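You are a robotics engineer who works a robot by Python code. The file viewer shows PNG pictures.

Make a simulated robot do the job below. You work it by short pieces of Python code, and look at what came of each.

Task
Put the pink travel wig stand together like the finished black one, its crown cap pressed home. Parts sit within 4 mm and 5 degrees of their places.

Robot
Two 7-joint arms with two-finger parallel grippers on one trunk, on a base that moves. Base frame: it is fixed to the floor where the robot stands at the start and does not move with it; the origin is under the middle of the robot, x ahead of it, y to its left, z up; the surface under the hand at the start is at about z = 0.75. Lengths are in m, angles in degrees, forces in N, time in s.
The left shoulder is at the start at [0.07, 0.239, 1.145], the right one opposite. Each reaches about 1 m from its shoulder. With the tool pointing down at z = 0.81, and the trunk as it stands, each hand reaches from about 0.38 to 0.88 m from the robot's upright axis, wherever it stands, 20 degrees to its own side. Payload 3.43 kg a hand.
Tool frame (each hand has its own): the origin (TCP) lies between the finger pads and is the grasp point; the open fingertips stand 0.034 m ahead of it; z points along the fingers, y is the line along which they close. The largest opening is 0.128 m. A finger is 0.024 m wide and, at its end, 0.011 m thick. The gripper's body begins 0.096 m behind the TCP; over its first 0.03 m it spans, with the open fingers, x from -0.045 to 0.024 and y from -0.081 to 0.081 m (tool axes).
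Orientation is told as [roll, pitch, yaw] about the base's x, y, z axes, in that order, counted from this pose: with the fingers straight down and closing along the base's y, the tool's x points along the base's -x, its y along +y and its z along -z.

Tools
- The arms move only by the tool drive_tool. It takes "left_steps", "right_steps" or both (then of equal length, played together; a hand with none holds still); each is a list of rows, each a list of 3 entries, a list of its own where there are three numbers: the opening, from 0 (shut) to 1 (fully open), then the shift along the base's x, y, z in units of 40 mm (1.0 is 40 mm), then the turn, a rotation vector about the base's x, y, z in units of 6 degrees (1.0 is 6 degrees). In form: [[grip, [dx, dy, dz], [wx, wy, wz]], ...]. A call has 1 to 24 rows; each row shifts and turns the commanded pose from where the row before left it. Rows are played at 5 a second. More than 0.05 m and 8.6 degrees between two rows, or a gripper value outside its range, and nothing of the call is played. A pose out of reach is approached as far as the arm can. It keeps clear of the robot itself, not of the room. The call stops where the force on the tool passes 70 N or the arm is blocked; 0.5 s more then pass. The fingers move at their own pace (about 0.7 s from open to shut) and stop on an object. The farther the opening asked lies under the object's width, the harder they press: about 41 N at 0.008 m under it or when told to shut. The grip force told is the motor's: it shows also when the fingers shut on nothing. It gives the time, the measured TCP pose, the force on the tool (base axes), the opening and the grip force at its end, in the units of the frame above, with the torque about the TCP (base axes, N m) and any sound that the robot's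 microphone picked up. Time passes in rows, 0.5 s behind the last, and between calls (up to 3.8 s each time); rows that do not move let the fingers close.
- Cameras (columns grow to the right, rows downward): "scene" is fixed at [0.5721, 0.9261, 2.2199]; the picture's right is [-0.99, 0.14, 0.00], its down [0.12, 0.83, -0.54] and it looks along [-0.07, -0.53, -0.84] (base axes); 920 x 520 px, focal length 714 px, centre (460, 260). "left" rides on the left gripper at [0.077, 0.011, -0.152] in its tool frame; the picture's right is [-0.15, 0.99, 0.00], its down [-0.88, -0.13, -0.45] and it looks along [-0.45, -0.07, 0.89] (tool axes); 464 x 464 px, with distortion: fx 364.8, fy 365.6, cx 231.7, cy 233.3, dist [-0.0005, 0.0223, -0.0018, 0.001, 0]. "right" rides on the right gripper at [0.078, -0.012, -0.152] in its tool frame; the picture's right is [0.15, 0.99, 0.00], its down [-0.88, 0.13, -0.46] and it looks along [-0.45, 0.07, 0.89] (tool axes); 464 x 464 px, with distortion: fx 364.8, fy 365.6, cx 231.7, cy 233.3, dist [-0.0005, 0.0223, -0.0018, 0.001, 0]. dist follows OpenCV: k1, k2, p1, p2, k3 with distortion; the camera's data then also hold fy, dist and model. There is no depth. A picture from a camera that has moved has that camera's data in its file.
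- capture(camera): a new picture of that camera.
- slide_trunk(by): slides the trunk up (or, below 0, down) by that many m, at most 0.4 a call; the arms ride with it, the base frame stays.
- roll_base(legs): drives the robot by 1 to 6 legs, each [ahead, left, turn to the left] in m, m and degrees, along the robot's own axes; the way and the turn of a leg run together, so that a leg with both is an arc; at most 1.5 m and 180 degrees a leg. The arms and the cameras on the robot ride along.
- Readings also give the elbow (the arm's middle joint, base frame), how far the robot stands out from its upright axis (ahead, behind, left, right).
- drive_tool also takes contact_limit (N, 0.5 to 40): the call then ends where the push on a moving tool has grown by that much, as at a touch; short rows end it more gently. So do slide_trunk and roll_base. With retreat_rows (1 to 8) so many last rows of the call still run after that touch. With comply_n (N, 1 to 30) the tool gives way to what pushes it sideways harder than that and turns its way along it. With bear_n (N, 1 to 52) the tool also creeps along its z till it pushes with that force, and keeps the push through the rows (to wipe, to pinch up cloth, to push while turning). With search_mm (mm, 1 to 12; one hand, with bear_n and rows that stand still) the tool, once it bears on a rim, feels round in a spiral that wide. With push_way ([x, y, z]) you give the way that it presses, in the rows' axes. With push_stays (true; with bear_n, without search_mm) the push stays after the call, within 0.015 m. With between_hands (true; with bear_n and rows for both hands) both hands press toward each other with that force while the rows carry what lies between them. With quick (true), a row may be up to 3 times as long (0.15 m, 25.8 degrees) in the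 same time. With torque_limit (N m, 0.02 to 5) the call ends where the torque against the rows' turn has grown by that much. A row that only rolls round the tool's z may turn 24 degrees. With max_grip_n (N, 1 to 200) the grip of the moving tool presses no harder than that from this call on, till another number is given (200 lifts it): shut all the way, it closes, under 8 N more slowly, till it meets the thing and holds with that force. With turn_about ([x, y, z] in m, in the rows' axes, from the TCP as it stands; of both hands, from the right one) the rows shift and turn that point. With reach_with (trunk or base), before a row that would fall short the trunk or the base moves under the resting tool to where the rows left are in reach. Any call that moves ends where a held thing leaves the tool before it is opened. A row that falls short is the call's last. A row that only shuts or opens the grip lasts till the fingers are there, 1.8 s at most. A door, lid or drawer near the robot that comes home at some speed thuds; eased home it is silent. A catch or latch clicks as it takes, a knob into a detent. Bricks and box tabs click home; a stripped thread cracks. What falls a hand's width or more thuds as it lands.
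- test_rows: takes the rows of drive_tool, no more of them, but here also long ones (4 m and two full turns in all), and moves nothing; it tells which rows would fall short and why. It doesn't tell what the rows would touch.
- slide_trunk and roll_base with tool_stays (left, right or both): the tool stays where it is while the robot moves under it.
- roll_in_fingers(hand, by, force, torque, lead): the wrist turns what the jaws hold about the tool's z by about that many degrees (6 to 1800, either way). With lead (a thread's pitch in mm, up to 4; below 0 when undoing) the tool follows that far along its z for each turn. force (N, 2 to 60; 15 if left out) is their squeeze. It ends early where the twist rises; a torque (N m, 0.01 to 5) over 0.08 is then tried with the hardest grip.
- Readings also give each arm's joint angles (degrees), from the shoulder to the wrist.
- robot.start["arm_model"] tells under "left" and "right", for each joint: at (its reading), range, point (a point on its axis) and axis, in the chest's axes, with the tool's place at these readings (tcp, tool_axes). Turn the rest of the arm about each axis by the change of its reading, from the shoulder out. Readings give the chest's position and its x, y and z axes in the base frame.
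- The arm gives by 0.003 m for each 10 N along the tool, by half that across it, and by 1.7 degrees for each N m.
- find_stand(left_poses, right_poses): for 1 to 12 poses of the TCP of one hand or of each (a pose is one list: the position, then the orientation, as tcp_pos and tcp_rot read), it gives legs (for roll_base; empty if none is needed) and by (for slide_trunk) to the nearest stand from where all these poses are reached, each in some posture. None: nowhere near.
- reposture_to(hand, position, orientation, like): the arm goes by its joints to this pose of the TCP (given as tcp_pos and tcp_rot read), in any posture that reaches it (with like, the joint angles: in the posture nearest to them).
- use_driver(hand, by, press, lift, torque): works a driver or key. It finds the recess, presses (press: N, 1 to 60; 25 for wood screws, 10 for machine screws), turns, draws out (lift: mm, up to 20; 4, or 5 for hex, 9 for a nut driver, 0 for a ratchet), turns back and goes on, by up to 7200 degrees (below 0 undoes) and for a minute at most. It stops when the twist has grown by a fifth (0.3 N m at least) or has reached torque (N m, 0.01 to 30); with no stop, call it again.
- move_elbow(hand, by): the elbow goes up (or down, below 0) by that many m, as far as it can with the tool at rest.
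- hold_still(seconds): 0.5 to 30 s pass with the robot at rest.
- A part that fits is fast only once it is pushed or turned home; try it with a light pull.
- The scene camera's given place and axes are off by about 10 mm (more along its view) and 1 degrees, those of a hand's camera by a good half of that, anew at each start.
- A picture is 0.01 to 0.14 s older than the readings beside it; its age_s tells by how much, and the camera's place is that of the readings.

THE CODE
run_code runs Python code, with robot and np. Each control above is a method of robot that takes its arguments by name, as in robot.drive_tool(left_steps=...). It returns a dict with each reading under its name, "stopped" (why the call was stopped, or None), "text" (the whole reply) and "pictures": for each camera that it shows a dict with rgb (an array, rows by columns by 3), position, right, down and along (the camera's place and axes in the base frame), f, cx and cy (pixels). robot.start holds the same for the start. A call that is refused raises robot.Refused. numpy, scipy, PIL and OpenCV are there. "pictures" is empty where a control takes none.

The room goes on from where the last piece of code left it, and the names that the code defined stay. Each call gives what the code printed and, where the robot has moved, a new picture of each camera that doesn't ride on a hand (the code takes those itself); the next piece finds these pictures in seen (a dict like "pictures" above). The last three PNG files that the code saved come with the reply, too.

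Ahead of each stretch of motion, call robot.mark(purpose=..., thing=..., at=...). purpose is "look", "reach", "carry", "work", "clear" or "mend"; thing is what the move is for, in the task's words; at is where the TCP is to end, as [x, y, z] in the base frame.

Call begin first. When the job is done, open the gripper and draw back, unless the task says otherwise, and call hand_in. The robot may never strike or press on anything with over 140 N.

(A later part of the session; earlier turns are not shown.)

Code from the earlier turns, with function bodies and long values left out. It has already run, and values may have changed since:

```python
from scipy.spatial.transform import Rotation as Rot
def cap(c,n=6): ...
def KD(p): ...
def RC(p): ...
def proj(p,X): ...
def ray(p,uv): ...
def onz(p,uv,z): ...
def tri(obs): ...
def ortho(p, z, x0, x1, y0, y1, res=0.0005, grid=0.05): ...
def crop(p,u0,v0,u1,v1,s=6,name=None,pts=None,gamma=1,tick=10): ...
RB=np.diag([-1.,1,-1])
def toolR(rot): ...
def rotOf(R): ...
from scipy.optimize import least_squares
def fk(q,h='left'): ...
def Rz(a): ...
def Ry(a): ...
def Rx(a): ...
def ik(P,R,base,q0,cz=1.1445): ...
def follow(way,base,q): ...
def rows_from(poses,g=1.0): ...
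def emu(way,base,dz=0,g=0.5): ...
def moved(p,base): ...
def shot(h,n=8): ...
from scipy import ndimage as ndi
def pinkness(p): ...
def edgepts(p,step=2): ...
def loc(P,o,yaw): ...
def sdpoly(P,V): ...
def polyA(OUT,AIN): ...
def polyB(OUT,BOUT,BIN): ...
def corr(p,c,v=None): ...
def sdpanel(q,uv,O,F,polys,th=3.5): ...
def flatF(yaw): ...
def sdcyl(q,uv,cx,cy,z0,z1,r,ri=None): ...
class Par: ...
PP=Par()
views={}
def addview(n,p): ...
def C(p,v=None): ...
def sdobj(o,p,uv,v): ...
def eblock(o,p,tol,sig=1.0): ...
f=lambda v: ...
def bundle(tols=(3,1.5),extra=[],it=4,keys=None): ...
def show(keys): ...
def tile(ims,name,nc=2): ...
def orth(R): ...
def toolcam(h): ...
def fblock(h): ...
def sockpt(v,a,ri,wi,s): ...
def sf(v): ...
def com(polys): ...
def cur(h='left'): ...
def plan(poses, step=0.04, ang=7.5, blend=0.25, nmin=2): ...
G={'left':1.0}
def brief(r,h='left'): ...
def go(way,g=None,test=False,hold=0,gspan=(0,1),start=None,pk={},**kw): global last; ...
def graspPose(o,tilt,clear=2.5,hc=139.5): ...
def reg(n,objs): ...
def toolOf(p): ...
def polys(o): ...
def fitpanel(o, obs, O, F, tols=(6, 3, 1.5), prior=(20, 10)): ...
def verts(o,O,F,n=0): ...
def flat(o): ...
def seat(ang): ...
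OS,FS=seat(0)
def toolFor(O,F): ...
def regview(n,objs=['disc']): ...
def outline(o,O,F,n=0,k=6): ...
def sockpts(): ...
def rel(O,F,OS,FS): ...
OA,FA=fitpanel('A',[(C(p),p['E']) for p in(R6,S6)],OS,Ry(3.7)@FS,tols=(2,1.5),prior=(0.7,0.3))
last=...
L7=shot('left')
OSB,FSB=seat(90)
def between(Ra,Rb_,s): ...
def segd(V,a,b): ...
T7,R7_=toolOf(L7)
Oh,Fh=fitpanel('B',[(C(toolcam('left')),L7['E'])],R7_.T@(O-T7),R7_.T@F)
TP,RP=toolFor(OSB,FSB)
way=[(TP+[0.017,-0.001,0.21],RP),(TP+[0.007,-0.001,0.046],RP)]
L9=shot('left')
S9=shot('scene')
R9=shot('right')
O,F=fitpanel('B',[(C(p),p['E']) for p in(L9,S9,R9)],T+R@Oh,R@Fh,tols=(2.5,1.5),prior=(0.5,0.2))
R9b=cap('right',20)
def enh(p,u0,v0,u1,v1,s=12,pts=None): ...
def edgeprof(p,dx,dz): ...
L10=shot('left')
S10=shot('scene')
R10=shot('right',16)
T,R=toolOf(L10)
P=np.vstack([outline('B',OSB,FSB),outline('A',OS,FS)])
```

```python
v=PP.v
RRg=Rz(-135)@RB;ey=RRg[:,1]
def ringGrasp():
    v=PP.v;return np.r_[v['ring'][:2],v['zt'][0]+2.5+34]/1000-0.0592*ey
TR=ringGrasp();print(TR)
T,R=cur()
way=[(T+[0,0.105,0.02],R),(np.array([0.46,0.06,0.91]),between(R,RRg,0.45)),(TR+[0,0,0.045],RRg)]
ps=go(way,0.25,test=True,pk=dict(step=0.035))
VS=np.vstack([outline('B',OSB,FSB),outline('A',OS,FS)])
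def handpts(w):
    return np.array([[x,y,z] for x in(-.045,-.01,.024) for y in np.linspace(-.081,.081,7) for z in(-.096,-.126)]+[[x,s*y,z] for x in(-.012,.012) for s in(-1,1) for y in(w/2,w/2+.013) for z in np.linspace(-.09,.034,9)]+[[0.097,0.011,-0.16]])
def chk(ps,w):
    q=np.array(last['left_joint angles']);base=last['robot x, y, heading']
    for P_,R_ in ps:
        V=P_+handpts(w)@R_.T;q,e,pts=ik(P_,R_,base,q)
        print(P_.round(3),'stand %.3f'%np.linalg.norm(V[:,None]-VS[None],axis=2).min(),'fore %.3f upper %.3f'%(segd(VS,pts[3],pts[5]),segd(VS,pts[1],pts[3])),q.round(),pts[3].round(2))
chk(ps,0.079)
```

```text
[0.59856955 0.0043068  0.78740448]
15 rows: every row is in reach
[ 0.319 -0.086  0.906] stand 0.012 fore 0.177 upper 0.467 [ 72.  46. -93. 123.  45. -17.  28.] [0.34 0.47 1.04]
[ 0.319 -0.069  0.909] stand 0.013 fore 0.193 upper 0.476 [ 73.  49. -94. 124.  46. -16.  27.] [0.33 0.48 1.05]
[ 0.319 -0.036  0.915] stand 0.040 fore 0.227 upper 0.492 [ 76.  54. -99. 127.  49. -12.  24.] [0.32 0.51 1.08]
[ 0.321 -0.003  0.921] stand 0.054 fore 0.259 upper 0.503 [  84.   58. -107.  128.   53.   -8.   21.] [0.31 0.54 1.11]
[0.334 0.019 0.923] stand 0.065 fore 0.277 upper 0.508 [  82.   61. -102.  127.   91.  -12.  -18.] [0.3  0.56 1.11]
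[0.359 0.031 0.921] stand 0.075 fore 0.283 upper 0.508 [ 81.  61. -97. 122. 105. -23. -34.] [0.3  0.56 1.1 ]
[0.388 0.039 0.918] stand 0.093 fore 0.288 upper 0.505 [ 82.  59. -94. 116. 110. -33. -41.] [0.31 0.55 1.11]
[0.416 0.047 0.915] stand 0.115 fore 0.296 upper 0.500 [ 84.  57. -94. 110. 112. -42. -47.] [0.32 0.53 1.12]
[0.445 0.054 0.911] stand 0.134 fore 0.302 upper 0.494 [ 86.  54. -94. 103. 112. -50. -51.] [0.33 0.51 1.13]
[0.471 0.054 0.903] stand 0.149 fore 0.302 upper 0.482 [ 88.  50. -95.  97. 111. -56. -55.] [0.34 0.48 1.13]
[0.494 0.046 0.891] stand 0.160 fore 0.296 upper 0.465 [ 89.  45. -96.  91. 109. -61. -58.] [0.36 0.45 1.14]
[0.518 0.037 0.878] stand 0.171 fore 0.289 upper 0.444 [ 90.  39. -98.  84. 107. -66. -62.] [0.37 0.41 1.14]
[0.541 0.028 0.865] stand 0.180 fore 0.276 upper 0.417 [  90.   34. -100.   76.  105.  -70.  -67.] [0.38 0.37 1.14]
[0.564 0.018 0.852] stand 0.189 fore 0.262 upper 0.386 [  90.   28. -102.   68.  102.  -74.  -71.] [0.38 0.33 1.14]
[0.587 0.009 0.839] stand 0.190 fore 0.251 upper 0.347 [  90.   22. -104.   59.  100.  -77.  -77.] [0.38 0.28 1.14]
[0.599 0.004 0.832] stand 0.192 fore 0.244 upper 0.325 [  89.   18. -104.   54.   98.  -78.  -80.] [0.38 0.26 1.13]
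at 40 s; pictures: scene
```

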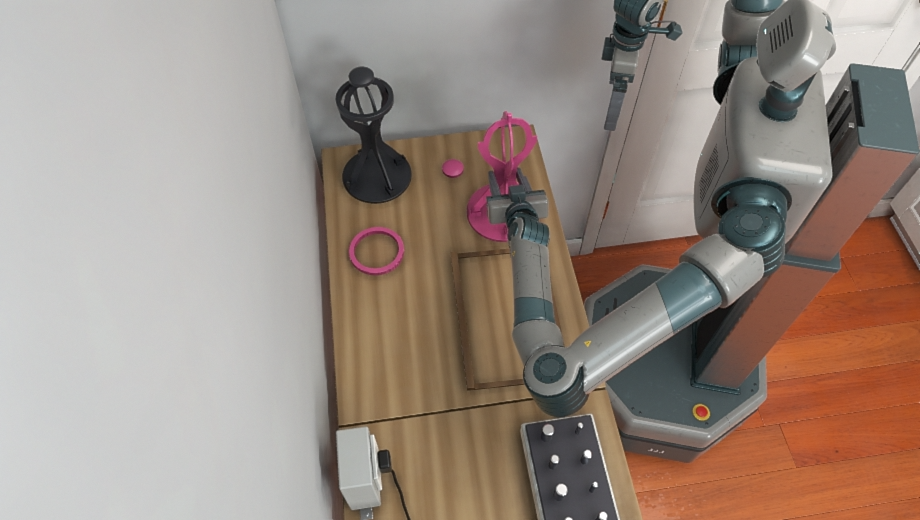

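```python
way[0]=(T+[0,0.105,0.015],Rx(12)@R);print(way[0][1][:,2])
ps=go(way,0.25,test=True,pk=dict(step=0.035))
robot.mark(purpose="clear",thing="pink panel with the peg",at=way[0][0].tolist())
last=robot.drive_tool(left_steps=[[0.62,[0,0,0],[0,0,0]]]);G['left']=0.62;print(last['stopped'],last['left_grip_width'])
robot.mark(purpose="reach",thing="pink ring",at=TR.tolist())
go(way,0.25,gspan=(0.4,0.85),pk=dict(step=0.035))
L11=shot('left');S11=shot('scene');R11=shot('right')
regview('L11',['ring']);regview('R11');reg('S11',[])
def circ(c,r,z,n=48): a=np.linspace(0,2*np.pi,n,endpoint=False);return np.c_[c[0]+r*np.cos(a),c[1]+r*np.sin(a),np.full(n,z)]
rg=PP.v['ring']/1000;zt=PP.v['zt'][0]/1000
crop(L11,0,0,464,400,2,'a.png',tick=20,pts=proj(C(L11),np.vstack([circ(rg,rg[2],zt+rg[4]),circ(rg,rg[3],zt+rg[4])])))
crop(R11,210,200,350,360,7,'b.png');crop(S11,320,55,560,250,5,'c.png')
T,R=toolOf(L11);print(T,rotOf(R))
```

```text
[-0.00493273 -0.83007832 -0.55762502]
15 rows: every row is in reach
None 0.0789
stopped: None
time: 45.1
left_tcp_pos: [0.599, 0.0055, 0.8322]
left_tcp_rot: [0.2, 0.0, -135.0]
left_ft_force: [0.2, 0.4, -1.1]
left_torque: [-0.05, 0.02, 0.01]
left_grip_width: 0.0321
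left_grasp_force: 0.1
left_joint angles: [94.8, 17.5, -116.6, 56.7, 108.3, -71.6, -80.0]
left_elbow: [0.3857, 0.2524, 1.1669]
left joints allow a turn about the tool's z of: [90.0, -260.0]
chest position: [-0.1862, 0.0977, 1.144]
L11 [ 1.43  0.4   1.3   0.17 -0.18 -0.06] [(456, np.float64(0.4))]
R11 [-0.32  0.38  0.06  0.06 -0.09 -0.08] [(127, np.float64(0.29))]
[0.59857306 0.00447385 0.83065857] [   0.39968962   -0.21552476 -135.02122155]
at 45 s; pictures: scene, a.png, b.png, c.png
```

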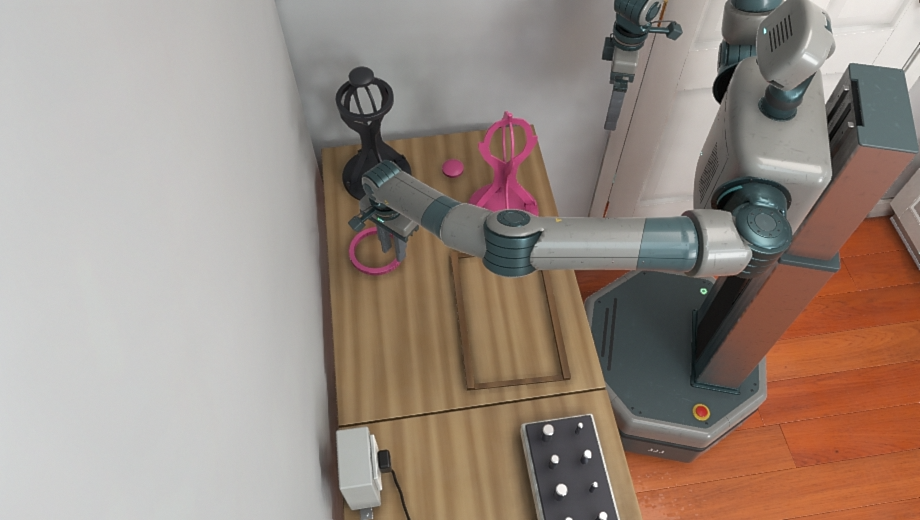

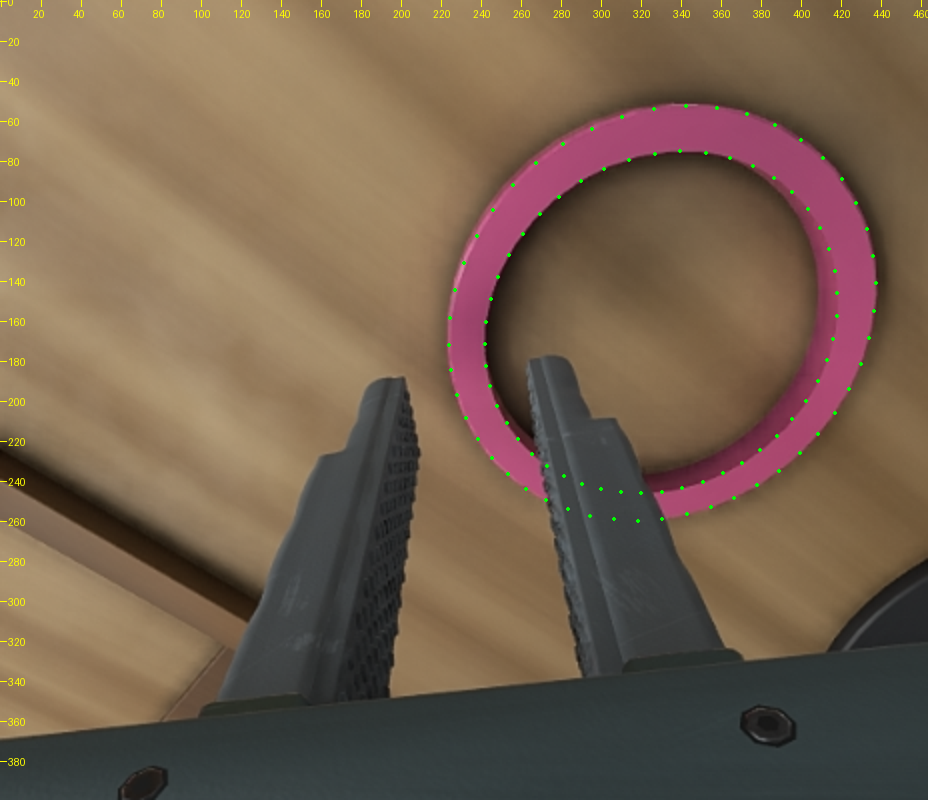

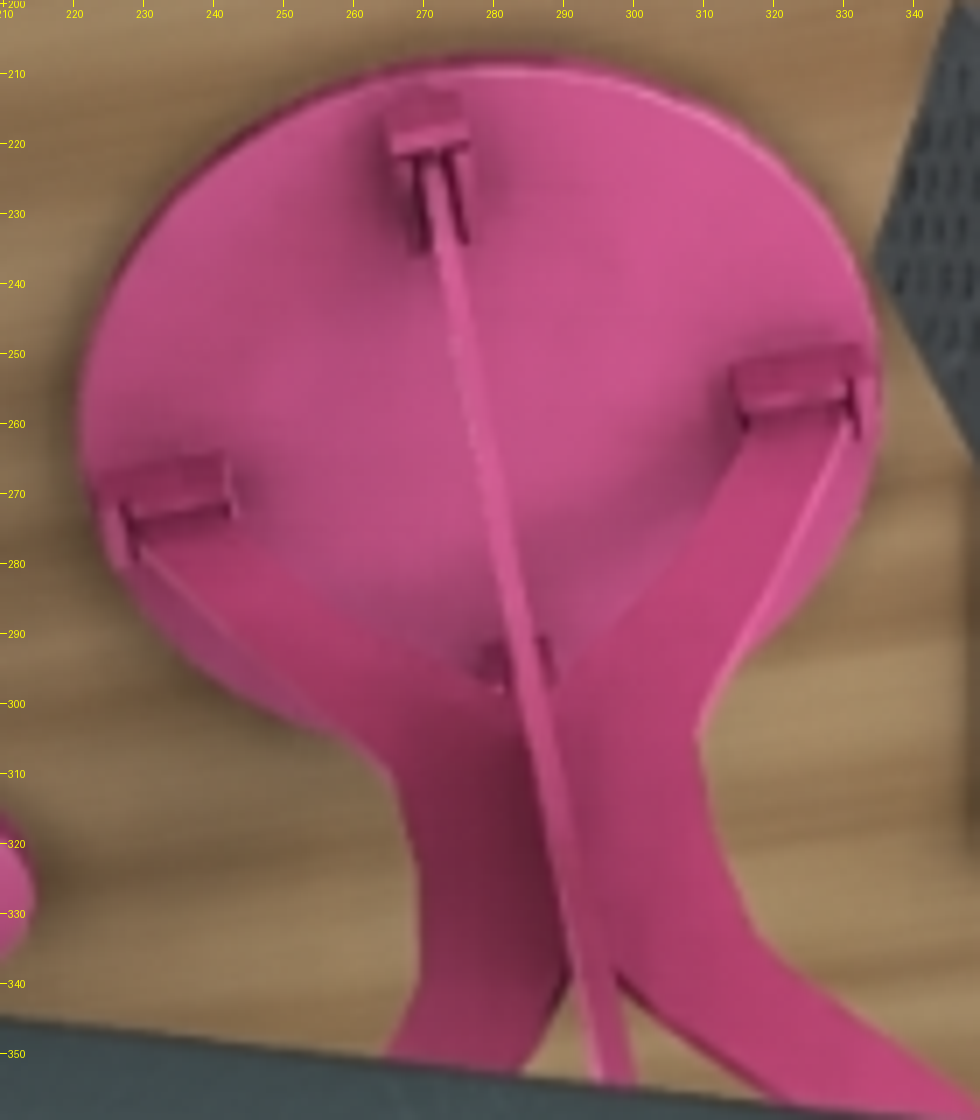

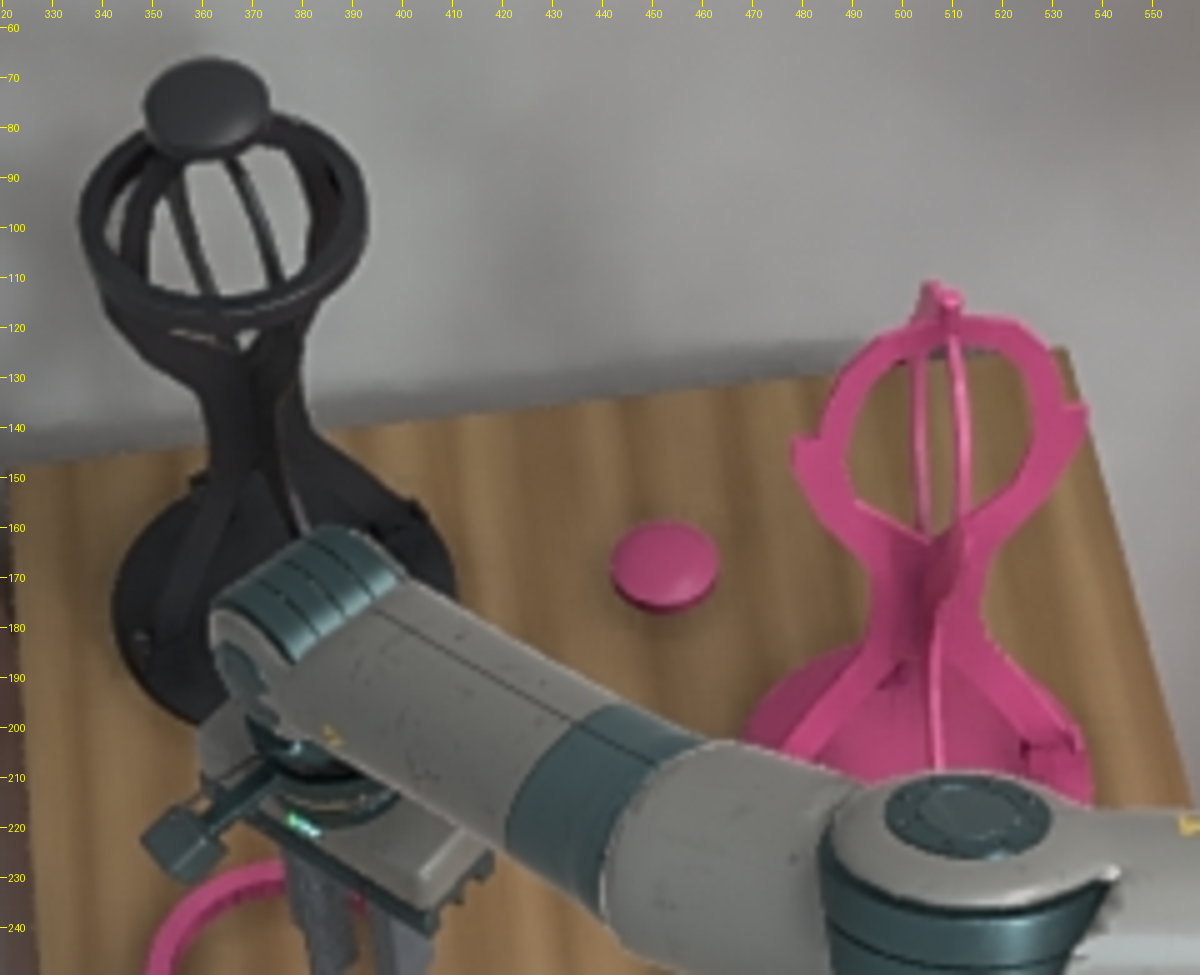

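```python
T,R=toolOf(L11);T2,R2_=cur()
r=go([(TR,RRg)],start=(T,orth(R+R2_)),pk=dict(step=0.02),contact_limit=8)
if not r['stopped']:
    last=robot.drive_tool(left_steps=[[0,[0,0,0],[0,0,0]]],max_grip_n=35);G['left']=0;brief(last)
L12=shot('left');reg('L12',[])
def inframe(q,O,F):
    p=dict(q);p['position']=(q['position']-O)@F;p['right'],p['down'],p['along']=RC(q)@F;return p
def sdring(q,E,O,F):
    rg=PP.v['ring']/1000;return sdcyl(inframe(q,O,F),E,0,0,0,rg[4],rg[2],rg[3])
def fitround(sd,obs,O,F,tols=(6,3,1.5),prior=(5,3)):
    x=np.zeros(5)
    pose=lambda x:(O+F@x[:3]/1000,F@Rot.from_rotvec([x[3],x[4],0],degrees=True).as_matrix())
    for tol in tols:
        sel=[(q,E[np.abs(sd(q,E,*pose(x)))<tol]) for q,E in obs];sel=[s for s in sel if len(s[1])]
        x=least_squares(lambda x:np.concatenate([sd(q,E,*pose(x)) for q,E in sel]+[x[:3]/prior[0],x[3:]/prior[1]]),x,loss='soft_l1',f_scale=0.4).x
    print('fit',x.round(2),[(len(E),round(float(np.std(sd(q,E,*pose(x)))),2)) for q,E in sel]);return pose(x)
T,R=toolOf(L12)
Or,Fr=fitround(sdring,[(C(toolcam('left')),L12['E'])],R.T@(np.r_[rg[:2],zt]-T),R.T);print(Or,Fr[:,2])
crop(L12,0,0,464,400,2,'a.png',tick=20)
OB,FB=fitpanel('B',[(C(S11),S11['E'])],OSB,FSB,tols=(2.5,1.5),prior=(0.7,0.2));rel(OB,FB,OSB,FSB)
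OA,FA=fitpanel('A',[(C(p),p['E']) for p in(S11,R11)],OS,FS,tols=(2,1.5),prior=(0.7,0.2));rel(OA,FA,OS,FS)
edgeprof(R11,0,0)
```

```text
stopped: None
time: 47.3
left_tcp_pos: [0.5982, 0.0036, 0.7893]
left_tcp_rot: [0.2, -0.1, -135.0]
left_ft_force: [0.1, -0.3, 0.0]
left_torque: [0.0, 0.01, 0.02]
left_grip_width: 0.0321
left_grasp_force: 0.1
left_joint angles: [91.9, 16.3, -118.5, 54.4, 108.6, -68.4, -81.0]
left_elbow: [0.3829, 0.2477, 1.1412]
left joints allow a turn about the tool's z of: [90.0, -260.0]
chest position: [-0.1863, 0.0972, 1.142]
stopped: None
time: 48.4
left_tcp_pos: [0.5993, 0.0031, 0.7893]
left_tcp_rot: [0.0, -0.1, -135.0]
left_ft_force: [-0.9, -0.4, 0.2]
left_mean force: [-0.02, -0.29, 0.18]
left_torque: [0.02, 0.0, -0.02]
left_grip_width: 0.0002
left_grasp_force: 0.0
left_joint angles: [91.8, 16.2, -118.3, 54.1, 108.7, -68.6, -81.2]
left_elbow: [0.3846, 0.2422, 1.14]
left joints allow a turn about the tool's z of: [90.0, -260.0]
chest position: [-0.1864, 0.0973, 1.142]
fit [-0.15  0.74 -0.36 -1.34  0.34] [(8, 0.52)]
[0.00072816 0.05762724 0.03872637] [ 0.01886581 -0.01241818 -0.9997449 ]
fit B [ 0.12  0.9  -1.66 -0.05  0.03 -0.  ] [(129, 0.32)]
feet (u,h,n) mm [[0.1, 0.9, -1.5], [0.1, 0.9, -1.6]] waist [ 0.1  0.9 -1.7] top [ 0.1  0.9 -1.8] rot [-0.05  0.03 -0.  ]
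fit A [-0.33  1.   -0.19 -0.05 -0.03  0.02] [(12, 0.54), (82, 0.31)]
feet (u,h,n) mm [[-0.3, 1.0, -0.1], [-0.3, 1.0, -0.0]] waist [-0.3  1.  -0.2] top [-0.4  1.  -0.4] rot [-0.05 -0.03  0.02]
   n -9.0 -8.2 -7.5 -6.8 -6.0 -5.2 -4.5 -3.8 -3.0 -2.2 -1.5 -0.8  0.0  0.8  1.5  2.2  3.0  3.8  4.5  5.2  6.0
   5   89  109  126  131  129  128  129  131  133  134  134  134  133  132  130  128  127  126  126  127  128
  15   76   81   85   87   85   76   59   51   58   67   69   72   78   77   63   55   62   79   96  102  100
  28   73   70   70   68   61   49   47   68  102  126  133  133  128  106   73   54   66   92  111  116  114
  40  100   98   97   95   92   90   94  111  134  148  150  149  145  134  119  107  106  113  118  119  120
  55  130  130  130  131  131  131  133  137  142  146  146  146  145  141  135  131  131  131  131  132  132
  70  134  134  135  135  134  134  135  140  145  146  145  145  144  141  138  136  136  137  137  137  137
  85  134  134  134  134  134  133  134  137  142  147  149  149  148  145  139  135  134  135  135  135  135
 100  119  118  118  117  117  117  118  125  136  143  144  144  142  133  121  114  113  113  114  114  115
 110  100  100  100  101  101  100  100  107  124  138  141  140  140  132  118  109  109  111  112  113  114
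 175   64   63   62   62   60   58   64   83  100  105  105  105  104  101   97   96   98  100  101  102  103
 185   64   63   63   62   61   60   63   82  102  104  103  105  104  100   97  100  101  101  103  104  105
at 48 s; pictures: scene, a.png
```

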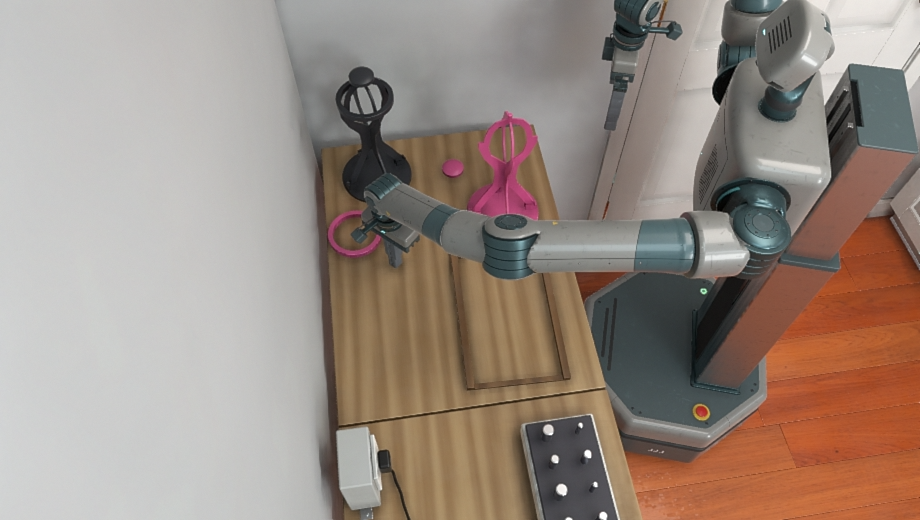

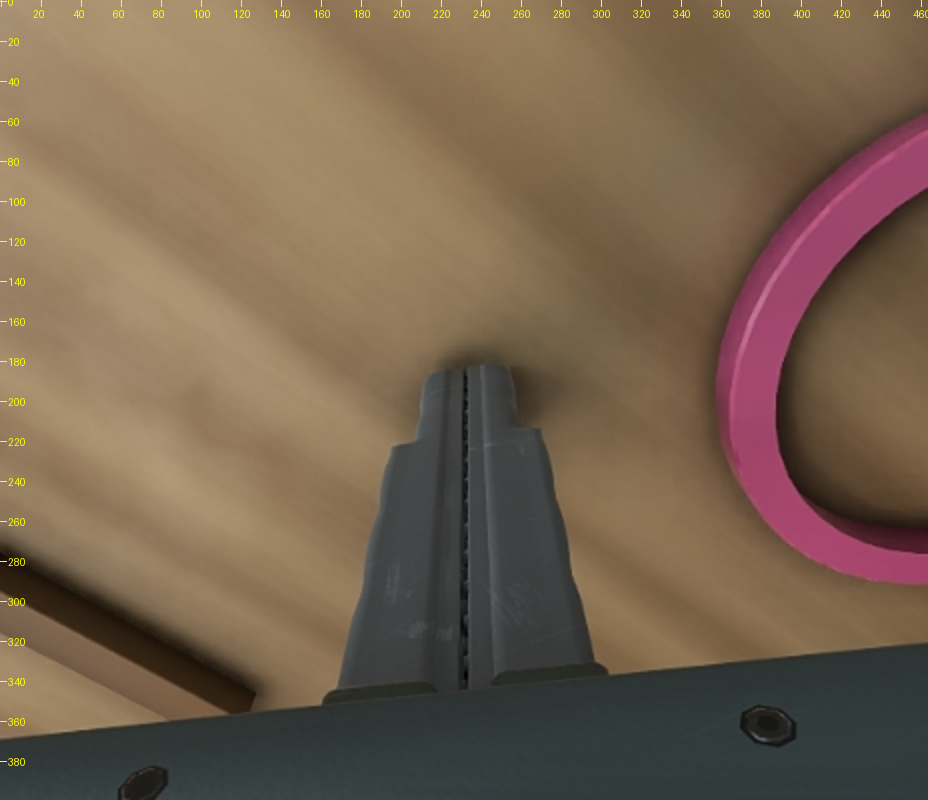

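```python
S12=shot('scene',12);reg('S12',[]);L12b=shot('left',12);reg('L12b',[])
print(last['text'])
On,Fn=fitround(sdring,[(C(S12),S12['E'])],np.array([0.69,-0.087,zt]),np.eye(3),tols=(5,3,1.5),prior=(5,0.1));print(On)
T,R=toolOf(L12b);print(T,rotOf(R))
Or,Fr=fitround(sdring,[(C(toolcam('left')),L12b['E'])],R.T@(On-T),R.T,tols=(15,8,3,1.5),prior=(10,0.2));print(Or,Fr[:,2],T+R@Or)
crop(L12b,340,130,464,310,6,'a.png',gamma=0.7);crop(L11,215,40,450,270,5,'b.png',gamma=0.7);crop(S12,315,180,435,290,9,'c.png',gamma=0.7)
```

```text
time: 48.4
left_tcp_pos: [0.5993, 0.0031, 0.7893]
left_tcp_rot: [0.0, -0.1, -135.0]
left_ft_force: [-0.9, -0.4, 0.2]
left_mean force: [-0.02, -0.29, 0.18]
left_torque: [0.02, 0.0, -0.02]
left_grip_width: 0.0002
left_grasp_force: 0.0
left_joint angles: [91.8, 16.2, -118.3, 54.1, 108.7, -68.6, -81.2]
left_elbow: [0.3846, 0.2422, 1.14]
right_tcp_pos: [0.0824, -0.1395, 1.0945]
right_tcp_rot: [-0.1, 0.1, -19.9]
right_ft_force: [-0.1, 0.7, -0.1]
right_mean force: [0.07, -0.05, 0.0]
right_torque: [-0.01, -0.02, 0.01]
right_grip_width: 0.1279
right_grasp_force: 0.1
right_joint angles: [170.2, 14.4, -144.2, 138.6, -25.3, 44.4, -126.8]
right_elbow: [-0.145, -0.2677, 1.5499]
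left joints allow a turn about the tool's z of: [90.0, -260.0]
trunk travel left (down, up): [-0.624, 0.316]
robot x, y, heading: [-0.1904, 0.0994, -20.1]
stands out: [0.843, 0.299, 0.419, 0.409]
chest position: [-0.1864, 0.0973, 1.142]
chest axes: [[0.9404, -0.3399, -0.0038], [0.3399, 0.9405, -0.0001], [0.0037, -0.0012, 1.0]]
fit [-1.24 -8.04  0.13  0.   -0.  ] [(98, 0.27)]
[ 0.688761   -0.09503784  0.75103651]
[0.59909404 0.0034995  0.78927486] [ 1.47102630e-03 -1.05660561e-01 -1.35037090e+02]
fit [ 0.14  1.2   2.71  0.96 -0.02] [(231, 0.29)]
[-0.00517999  0.13233403  0.03553794] [-0.0139454   0.01164077 -0.999835  ] [ 0.68889684 -0.09384273  0.75374993]
at 48 s; pictures: a.png, b.png, c.png
```

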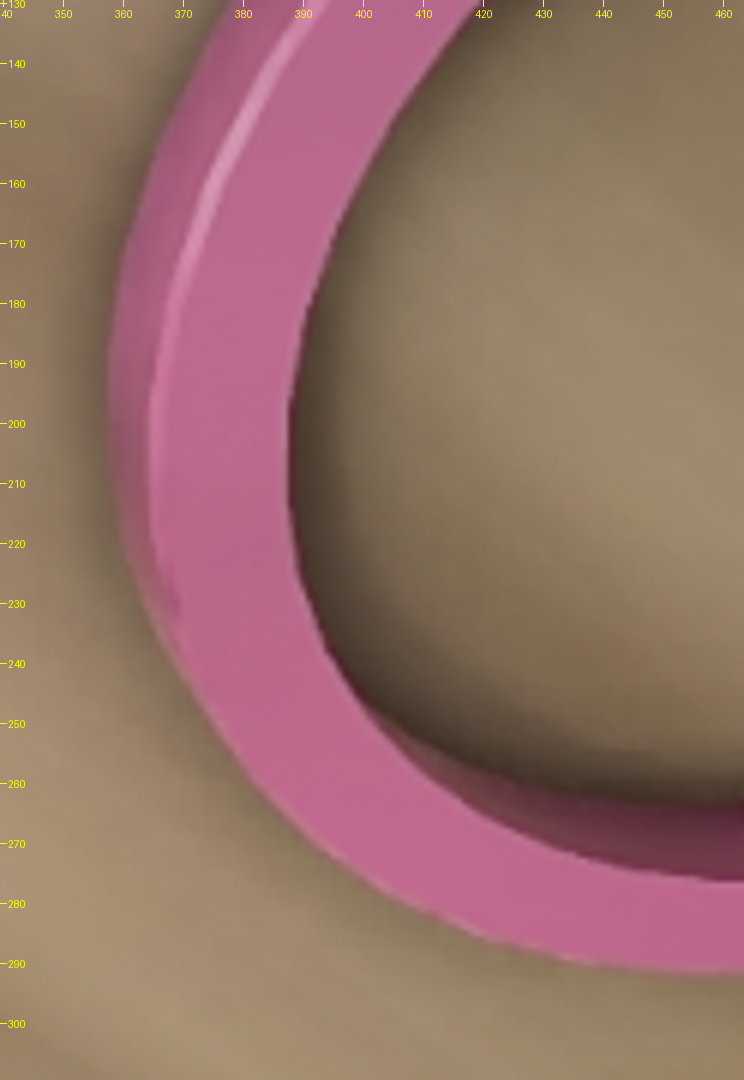

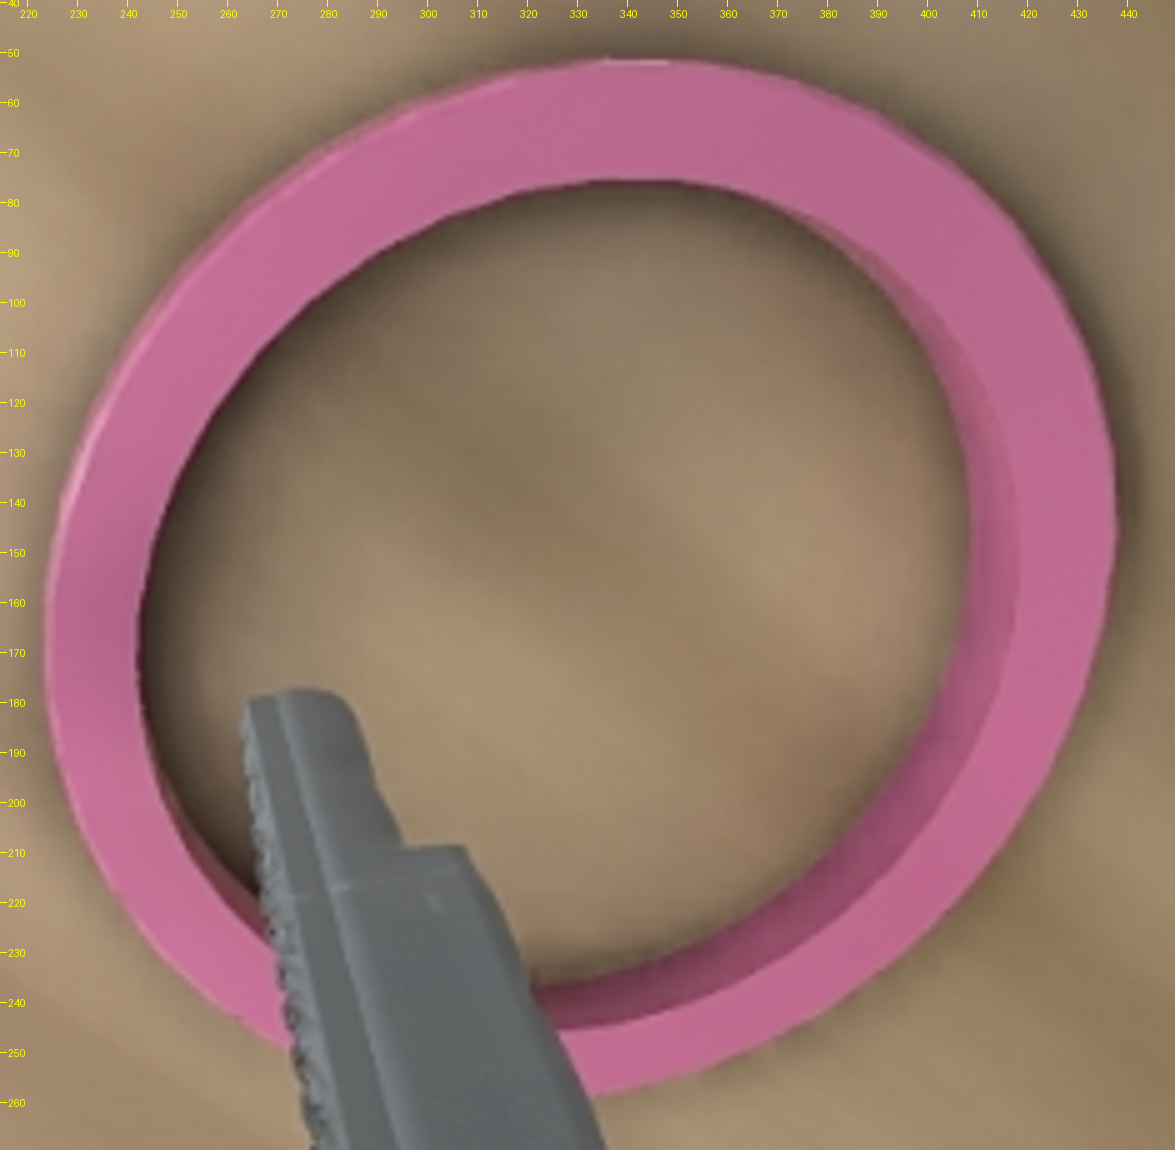

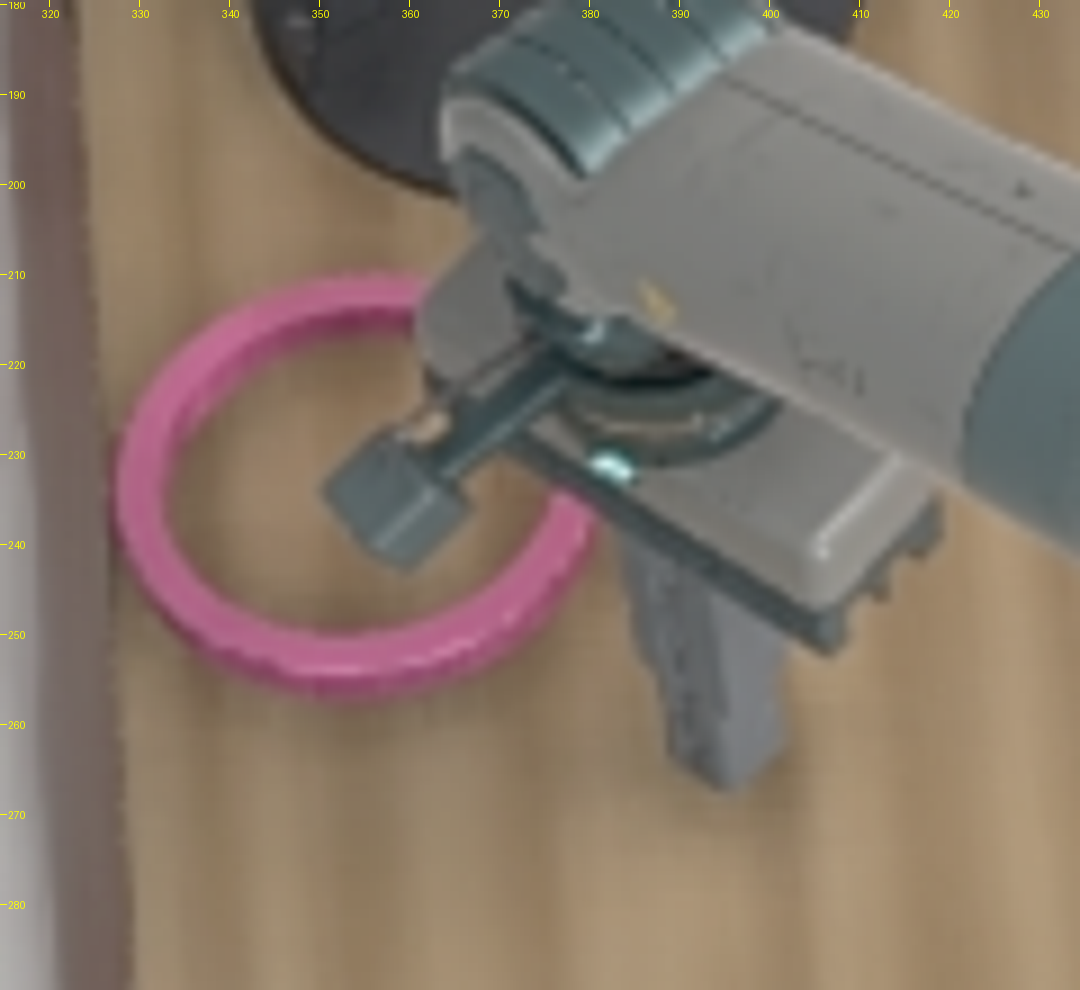

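```python
PP.v['ring'][:2]=[688.8,-94.8]
for p in views.values(): p['objs']=[o for o in p['objs'] if o!='ring']
TR=ringGrasp();print(TR)
robot.mark(purpose="mend",thing="pink ring",at=TR.tolist())
T,R=cur()
go([(T+[0.005,-0.005,0.035],RRg)],0.22,pk=dict(step=0.025))
last=robot.roll_base(legs=[[0.036,0.018,-10]],tool_stays='left');print(last['text'])
go([(TR+[0,0,0.028],RRg)],test=True)
go([(TR+[0,0,0.028],RRg)],pk=dict(step=0.025))
L13=shot('left');regview('L13',['ring'])
rg=PP.v['ring']/1000
crop(L13,0,0,464,400,2,'a.png',tick=20,pts=proj(C(L13),np.vstack([circ(rg,rg[2],zt+rg[4]),circ(rg,rg[3],zt+rg[4])])))
T,R=toolOf(L13);print(T,rotOf(R))
```

```text
[ 0.64693928 -0.05293928  0.78740448]
stopped: None
time: 49.4
left_tcp_pos: [0.604, -0.0006, 0.8236]
left_tcp_rot: [-0.3, 0.1, -135.0]
left_ft_force: [-0.1, -0.2, -1.0]
left_torque: [-0.03, 0.04, -0.03]
left_grip_width: 0.028
left_grasp_force: 0.0
left_joint angles: [93.9, 15.7, -116.7, 53.1, 108.9, -72.3, -81.7]
left_elbow: [0.3828, 0.2391, 1.1548]
left joints allow a turn about the tool's z of: [90.0, -260.0]
chest position: [-0.1863, 0.0972, 1.142]
time: 51.5
left_tcp_pos: [0.6032, -0.0007, 0.8229]
left_tcp_rot: [-0.1, 0.1, -135.0]
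left_ft_force: [-0.6, 0.0, 0.9]
left_torque: [-0.04, -0.03, 0.02]
left_grip_width: 0.028
left_grasp_force: 0.0
left_joint angles: [100.1, 34.2, -122.3, 78.4, 104.4, -66.1, -66.4]
left_elbow: [0.456, 0.2795, 1.1917]
right_tcp_pos: [0.0781, -0.1799, 1.0945]
right_tcp_rot: [0.0, -0.1, -29.9]
right_ft_force: [0.2, 0.2, 0.1]
right_torque: [0.0, 0.0, 0.04]
right_grip_width: 0.1279
right_grasp_force: 0.1
right_joint angles: [170.1, 14.3, -144.3, 138.8, -25.4, 44.1, -126.7]
right_elbow: [-0.1666, -0.2668, 1.5521]
trunk travel left (down, up): [-0.624, 0.316]
robot x, y, heading: [-0.1492, 0.0986, -29.9]
stands out: [0.772, 0.299, 0.546, 0.407]
chest position: [-0.1454, 0.099, 1.1431]
chest axes: [[0.8671, -0.4981, -0.0032], [0.4981, 0.8671, -0.0008], [0.0032, -0.001, 1.0]]
3 rows: every row is in reach
stopped: None
time: 52.9
left_tcp_pos: [0.6478, -0.0531, 0.8148]
left_tcp_rot: [-0.3, 0.1, -135.0]
left_ft_force: [0.6, 0.0, 0.3]
left_torque: [0.0, 0.0, 0.02]
left_grip_width: 0.028
left_grasp_force: 0.0
left_joint angles: [94.2, 24.9, -117.7, 58.4, 107.5, -70.4, -75.7]
left_elbow: [0.4559, 0.2076, 1.1575]
left joints allow a turn about the tool's z of: [90.0, -250.0]
chest position: [-0.1452, 0.0985, 1.143]
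L13 [ 0.11 -0.75  0.18  0.12 -0.12 -0.04] [(483, np.float64(0.45))]
[ 0.6479064  -0.05322314  0.81420268] [-1.52954429e-01 -5.18818939e-02 -1.34993016e+02]
at 53 s; pictures: scene, a.png
```

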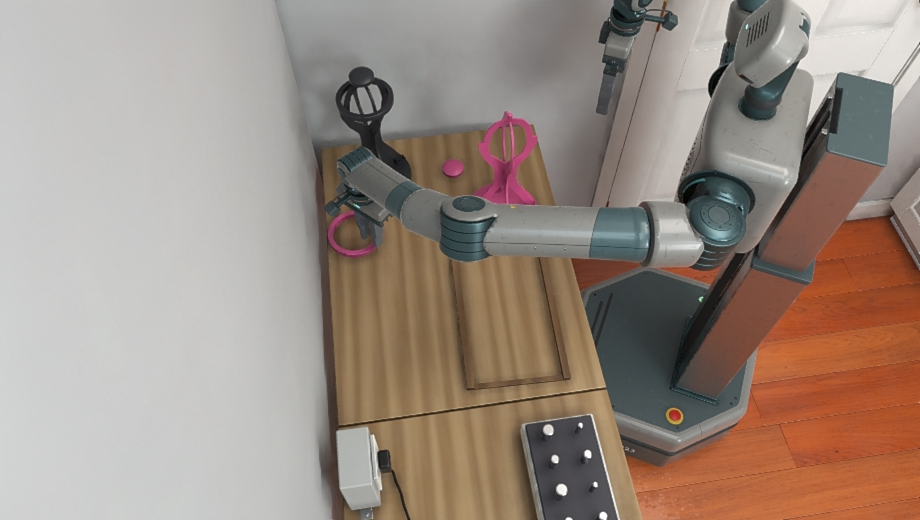

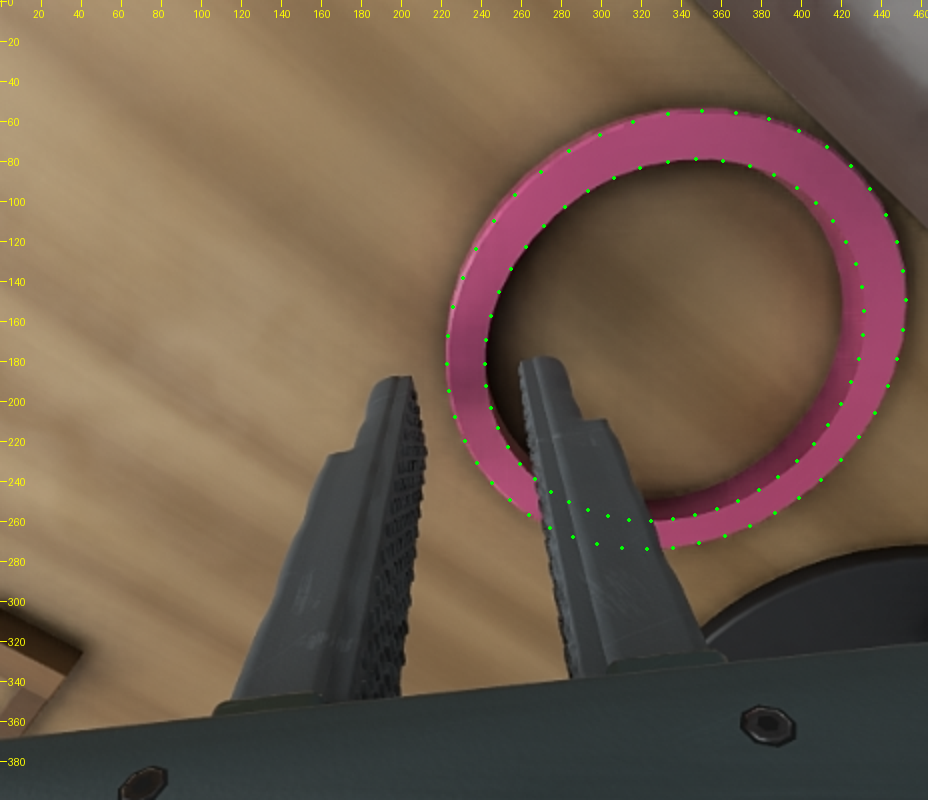

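```python
r=go([(TR+[0,0,0.008],RRg),(TR+[0,0,-0.007],RRg)],start=(T,R),pk=dict(step=0.004),contact_limit=3.5)
L14=shot('left');regview('L14',['ring']);T,R=toolOf(L14);print(T,rotOf(R))
Or,Fr=fitround(sdring,[(C(toolcam('left')),L14['E'])],R.T@(np.r_[rg[:2],zt]-T),R.T);print(Or,Fr[:,2])
crop(L14,150,30,464,330,3,'a.png',tick=20)
```

```text
stopped: stopped in row 10 (left hand): the force on the tool changed by as much as was asked; the commanded pose now lies on the row's line, as far along as the tool got
time: 55.7
left_tcp_pos: [0.6463, -0.0527, 0.7834]
left_tcp_rot: [-0.2, 0.0, -135.0]
left_ft_force: [-1.3, 0.3, 1.4]
left_torque: [0.01, 0.01, -0.01]
left_grip_width: 0.0279
left_grasp_force: 0.1
left_joint angles: [92.2, 24.1, -119.2, 57.1, 107.9, -67.7, -76.2]
left_elbow: [0.4543, 0.2006, 1.1409]
left joints allow a turn about the tool's z of: [90.0, -250.0]
chest position: [-0.1456, 0.0992, 1.1418]
stopped in row 10 (left hand): the force on the tool changed by as much as was asked; the commanded pose now lies on the row's line, as far along as the tool got
L14 [ 0.31 -1.41 -0.1   0.09 -0.28 -0.01] [(459, np.float64(0.48))]
[ 0.64705285 -0.05321365  0.78318361] [ 4.46565235e-02 -1.04871488e-01 -1.35018012e+02]
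fit [0.05 0.16 0.59 0.58 0.1 ] [(469, 0.36)]
[0.0003374  0.05882139 0.0317339 ] [-0.00775949  0.00921817 -0.99992741]
at 56 s; pictures: scene, a.png
```

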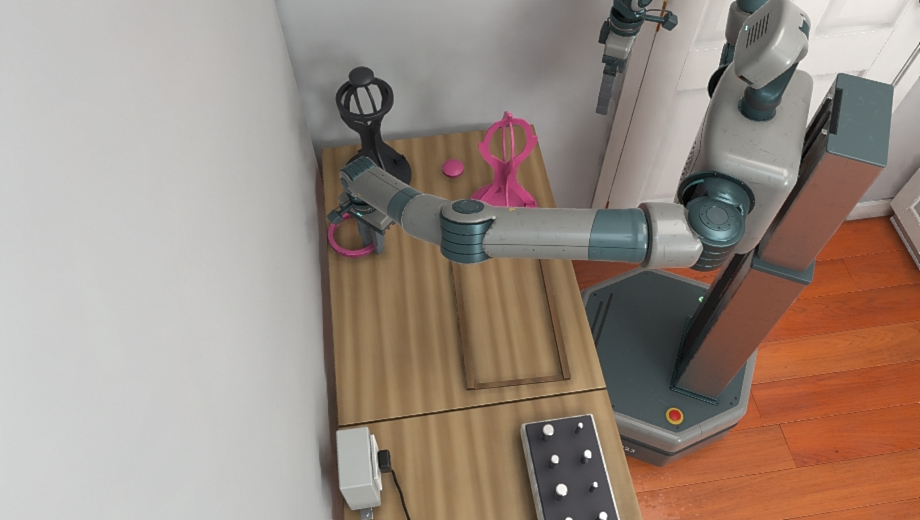

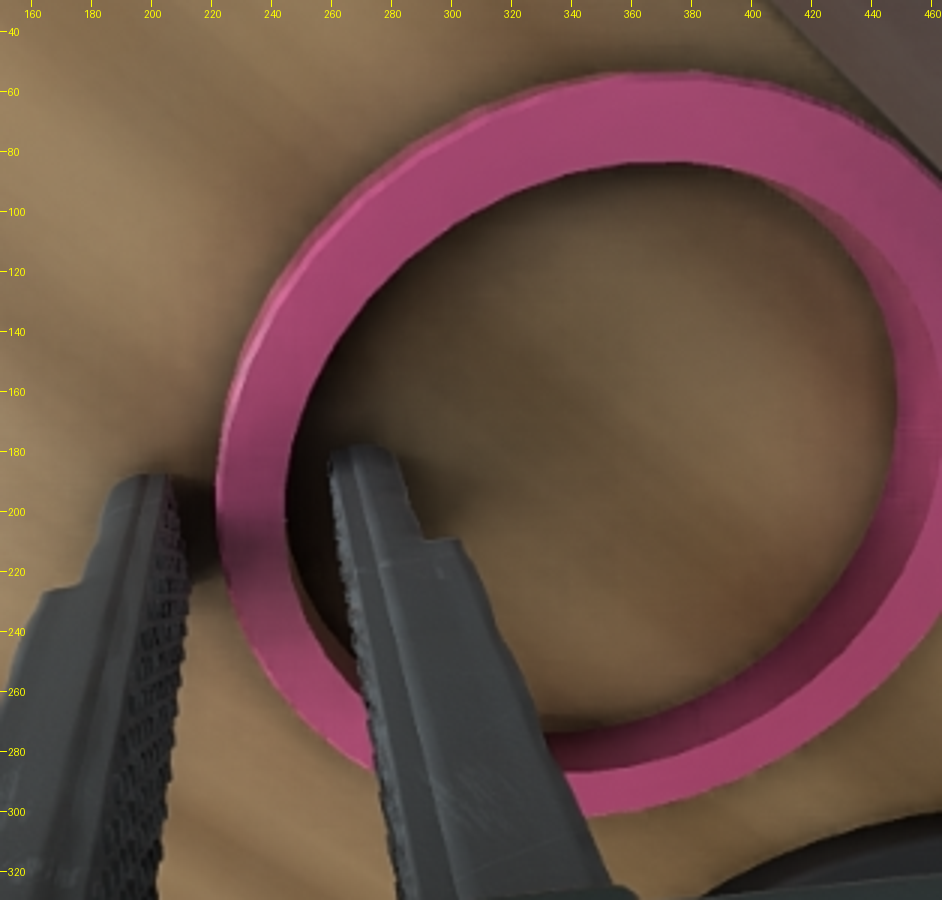

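```python
last=robot.drive_tool(left_steps=[[0.14,[0,0,0.0006/0.04],[0,0,0]],[0.05,[0,0,0],[0,0,0]]],max_grip_n=7);G['left']=0.05;brief(last)
L15=shot('left');reg('L15',[])
Or,Fr=fitround(sdring,[(C(toolcam('left')),L15['E'])],Or,Fr);print(Or,Fr[:,2])
crop(L15,150,30,464,330,3,'a.png',tick=20)
```

```text
stopped: None
time: 57.8
left_tcp_pos: [0.6478, -0.0518, 0.7853]
left_tcp_rot: [-0.2, 0.1, -135.1]
left_ft_force: [0.4, -0.9, 0.3]
left_torque: [0.04, -0.05, 0.01]
left_grip_width: 0.0123
left_grasp_force: 8.6
left_joint angles: [92.2, 24.1, -119.0, 57.1, 107.7, -67.8, -76.3]
left_elbow: [0.4552, 0.2014, 1.1424]
left joints allow a turn about the tool's z of: [90.0, -250.0]
chest position: [-0.1455, 0.0991, 1.1419]
fit [ 0.47 -0.05 -0.29 -0.08  0.03] [(443, 0.3)]
[0.00064229 0.05918757 0.03202921] [-0.0064092   0.00871261 -0.9999415 ]
at 58 s; pictures: scene, a.png
```

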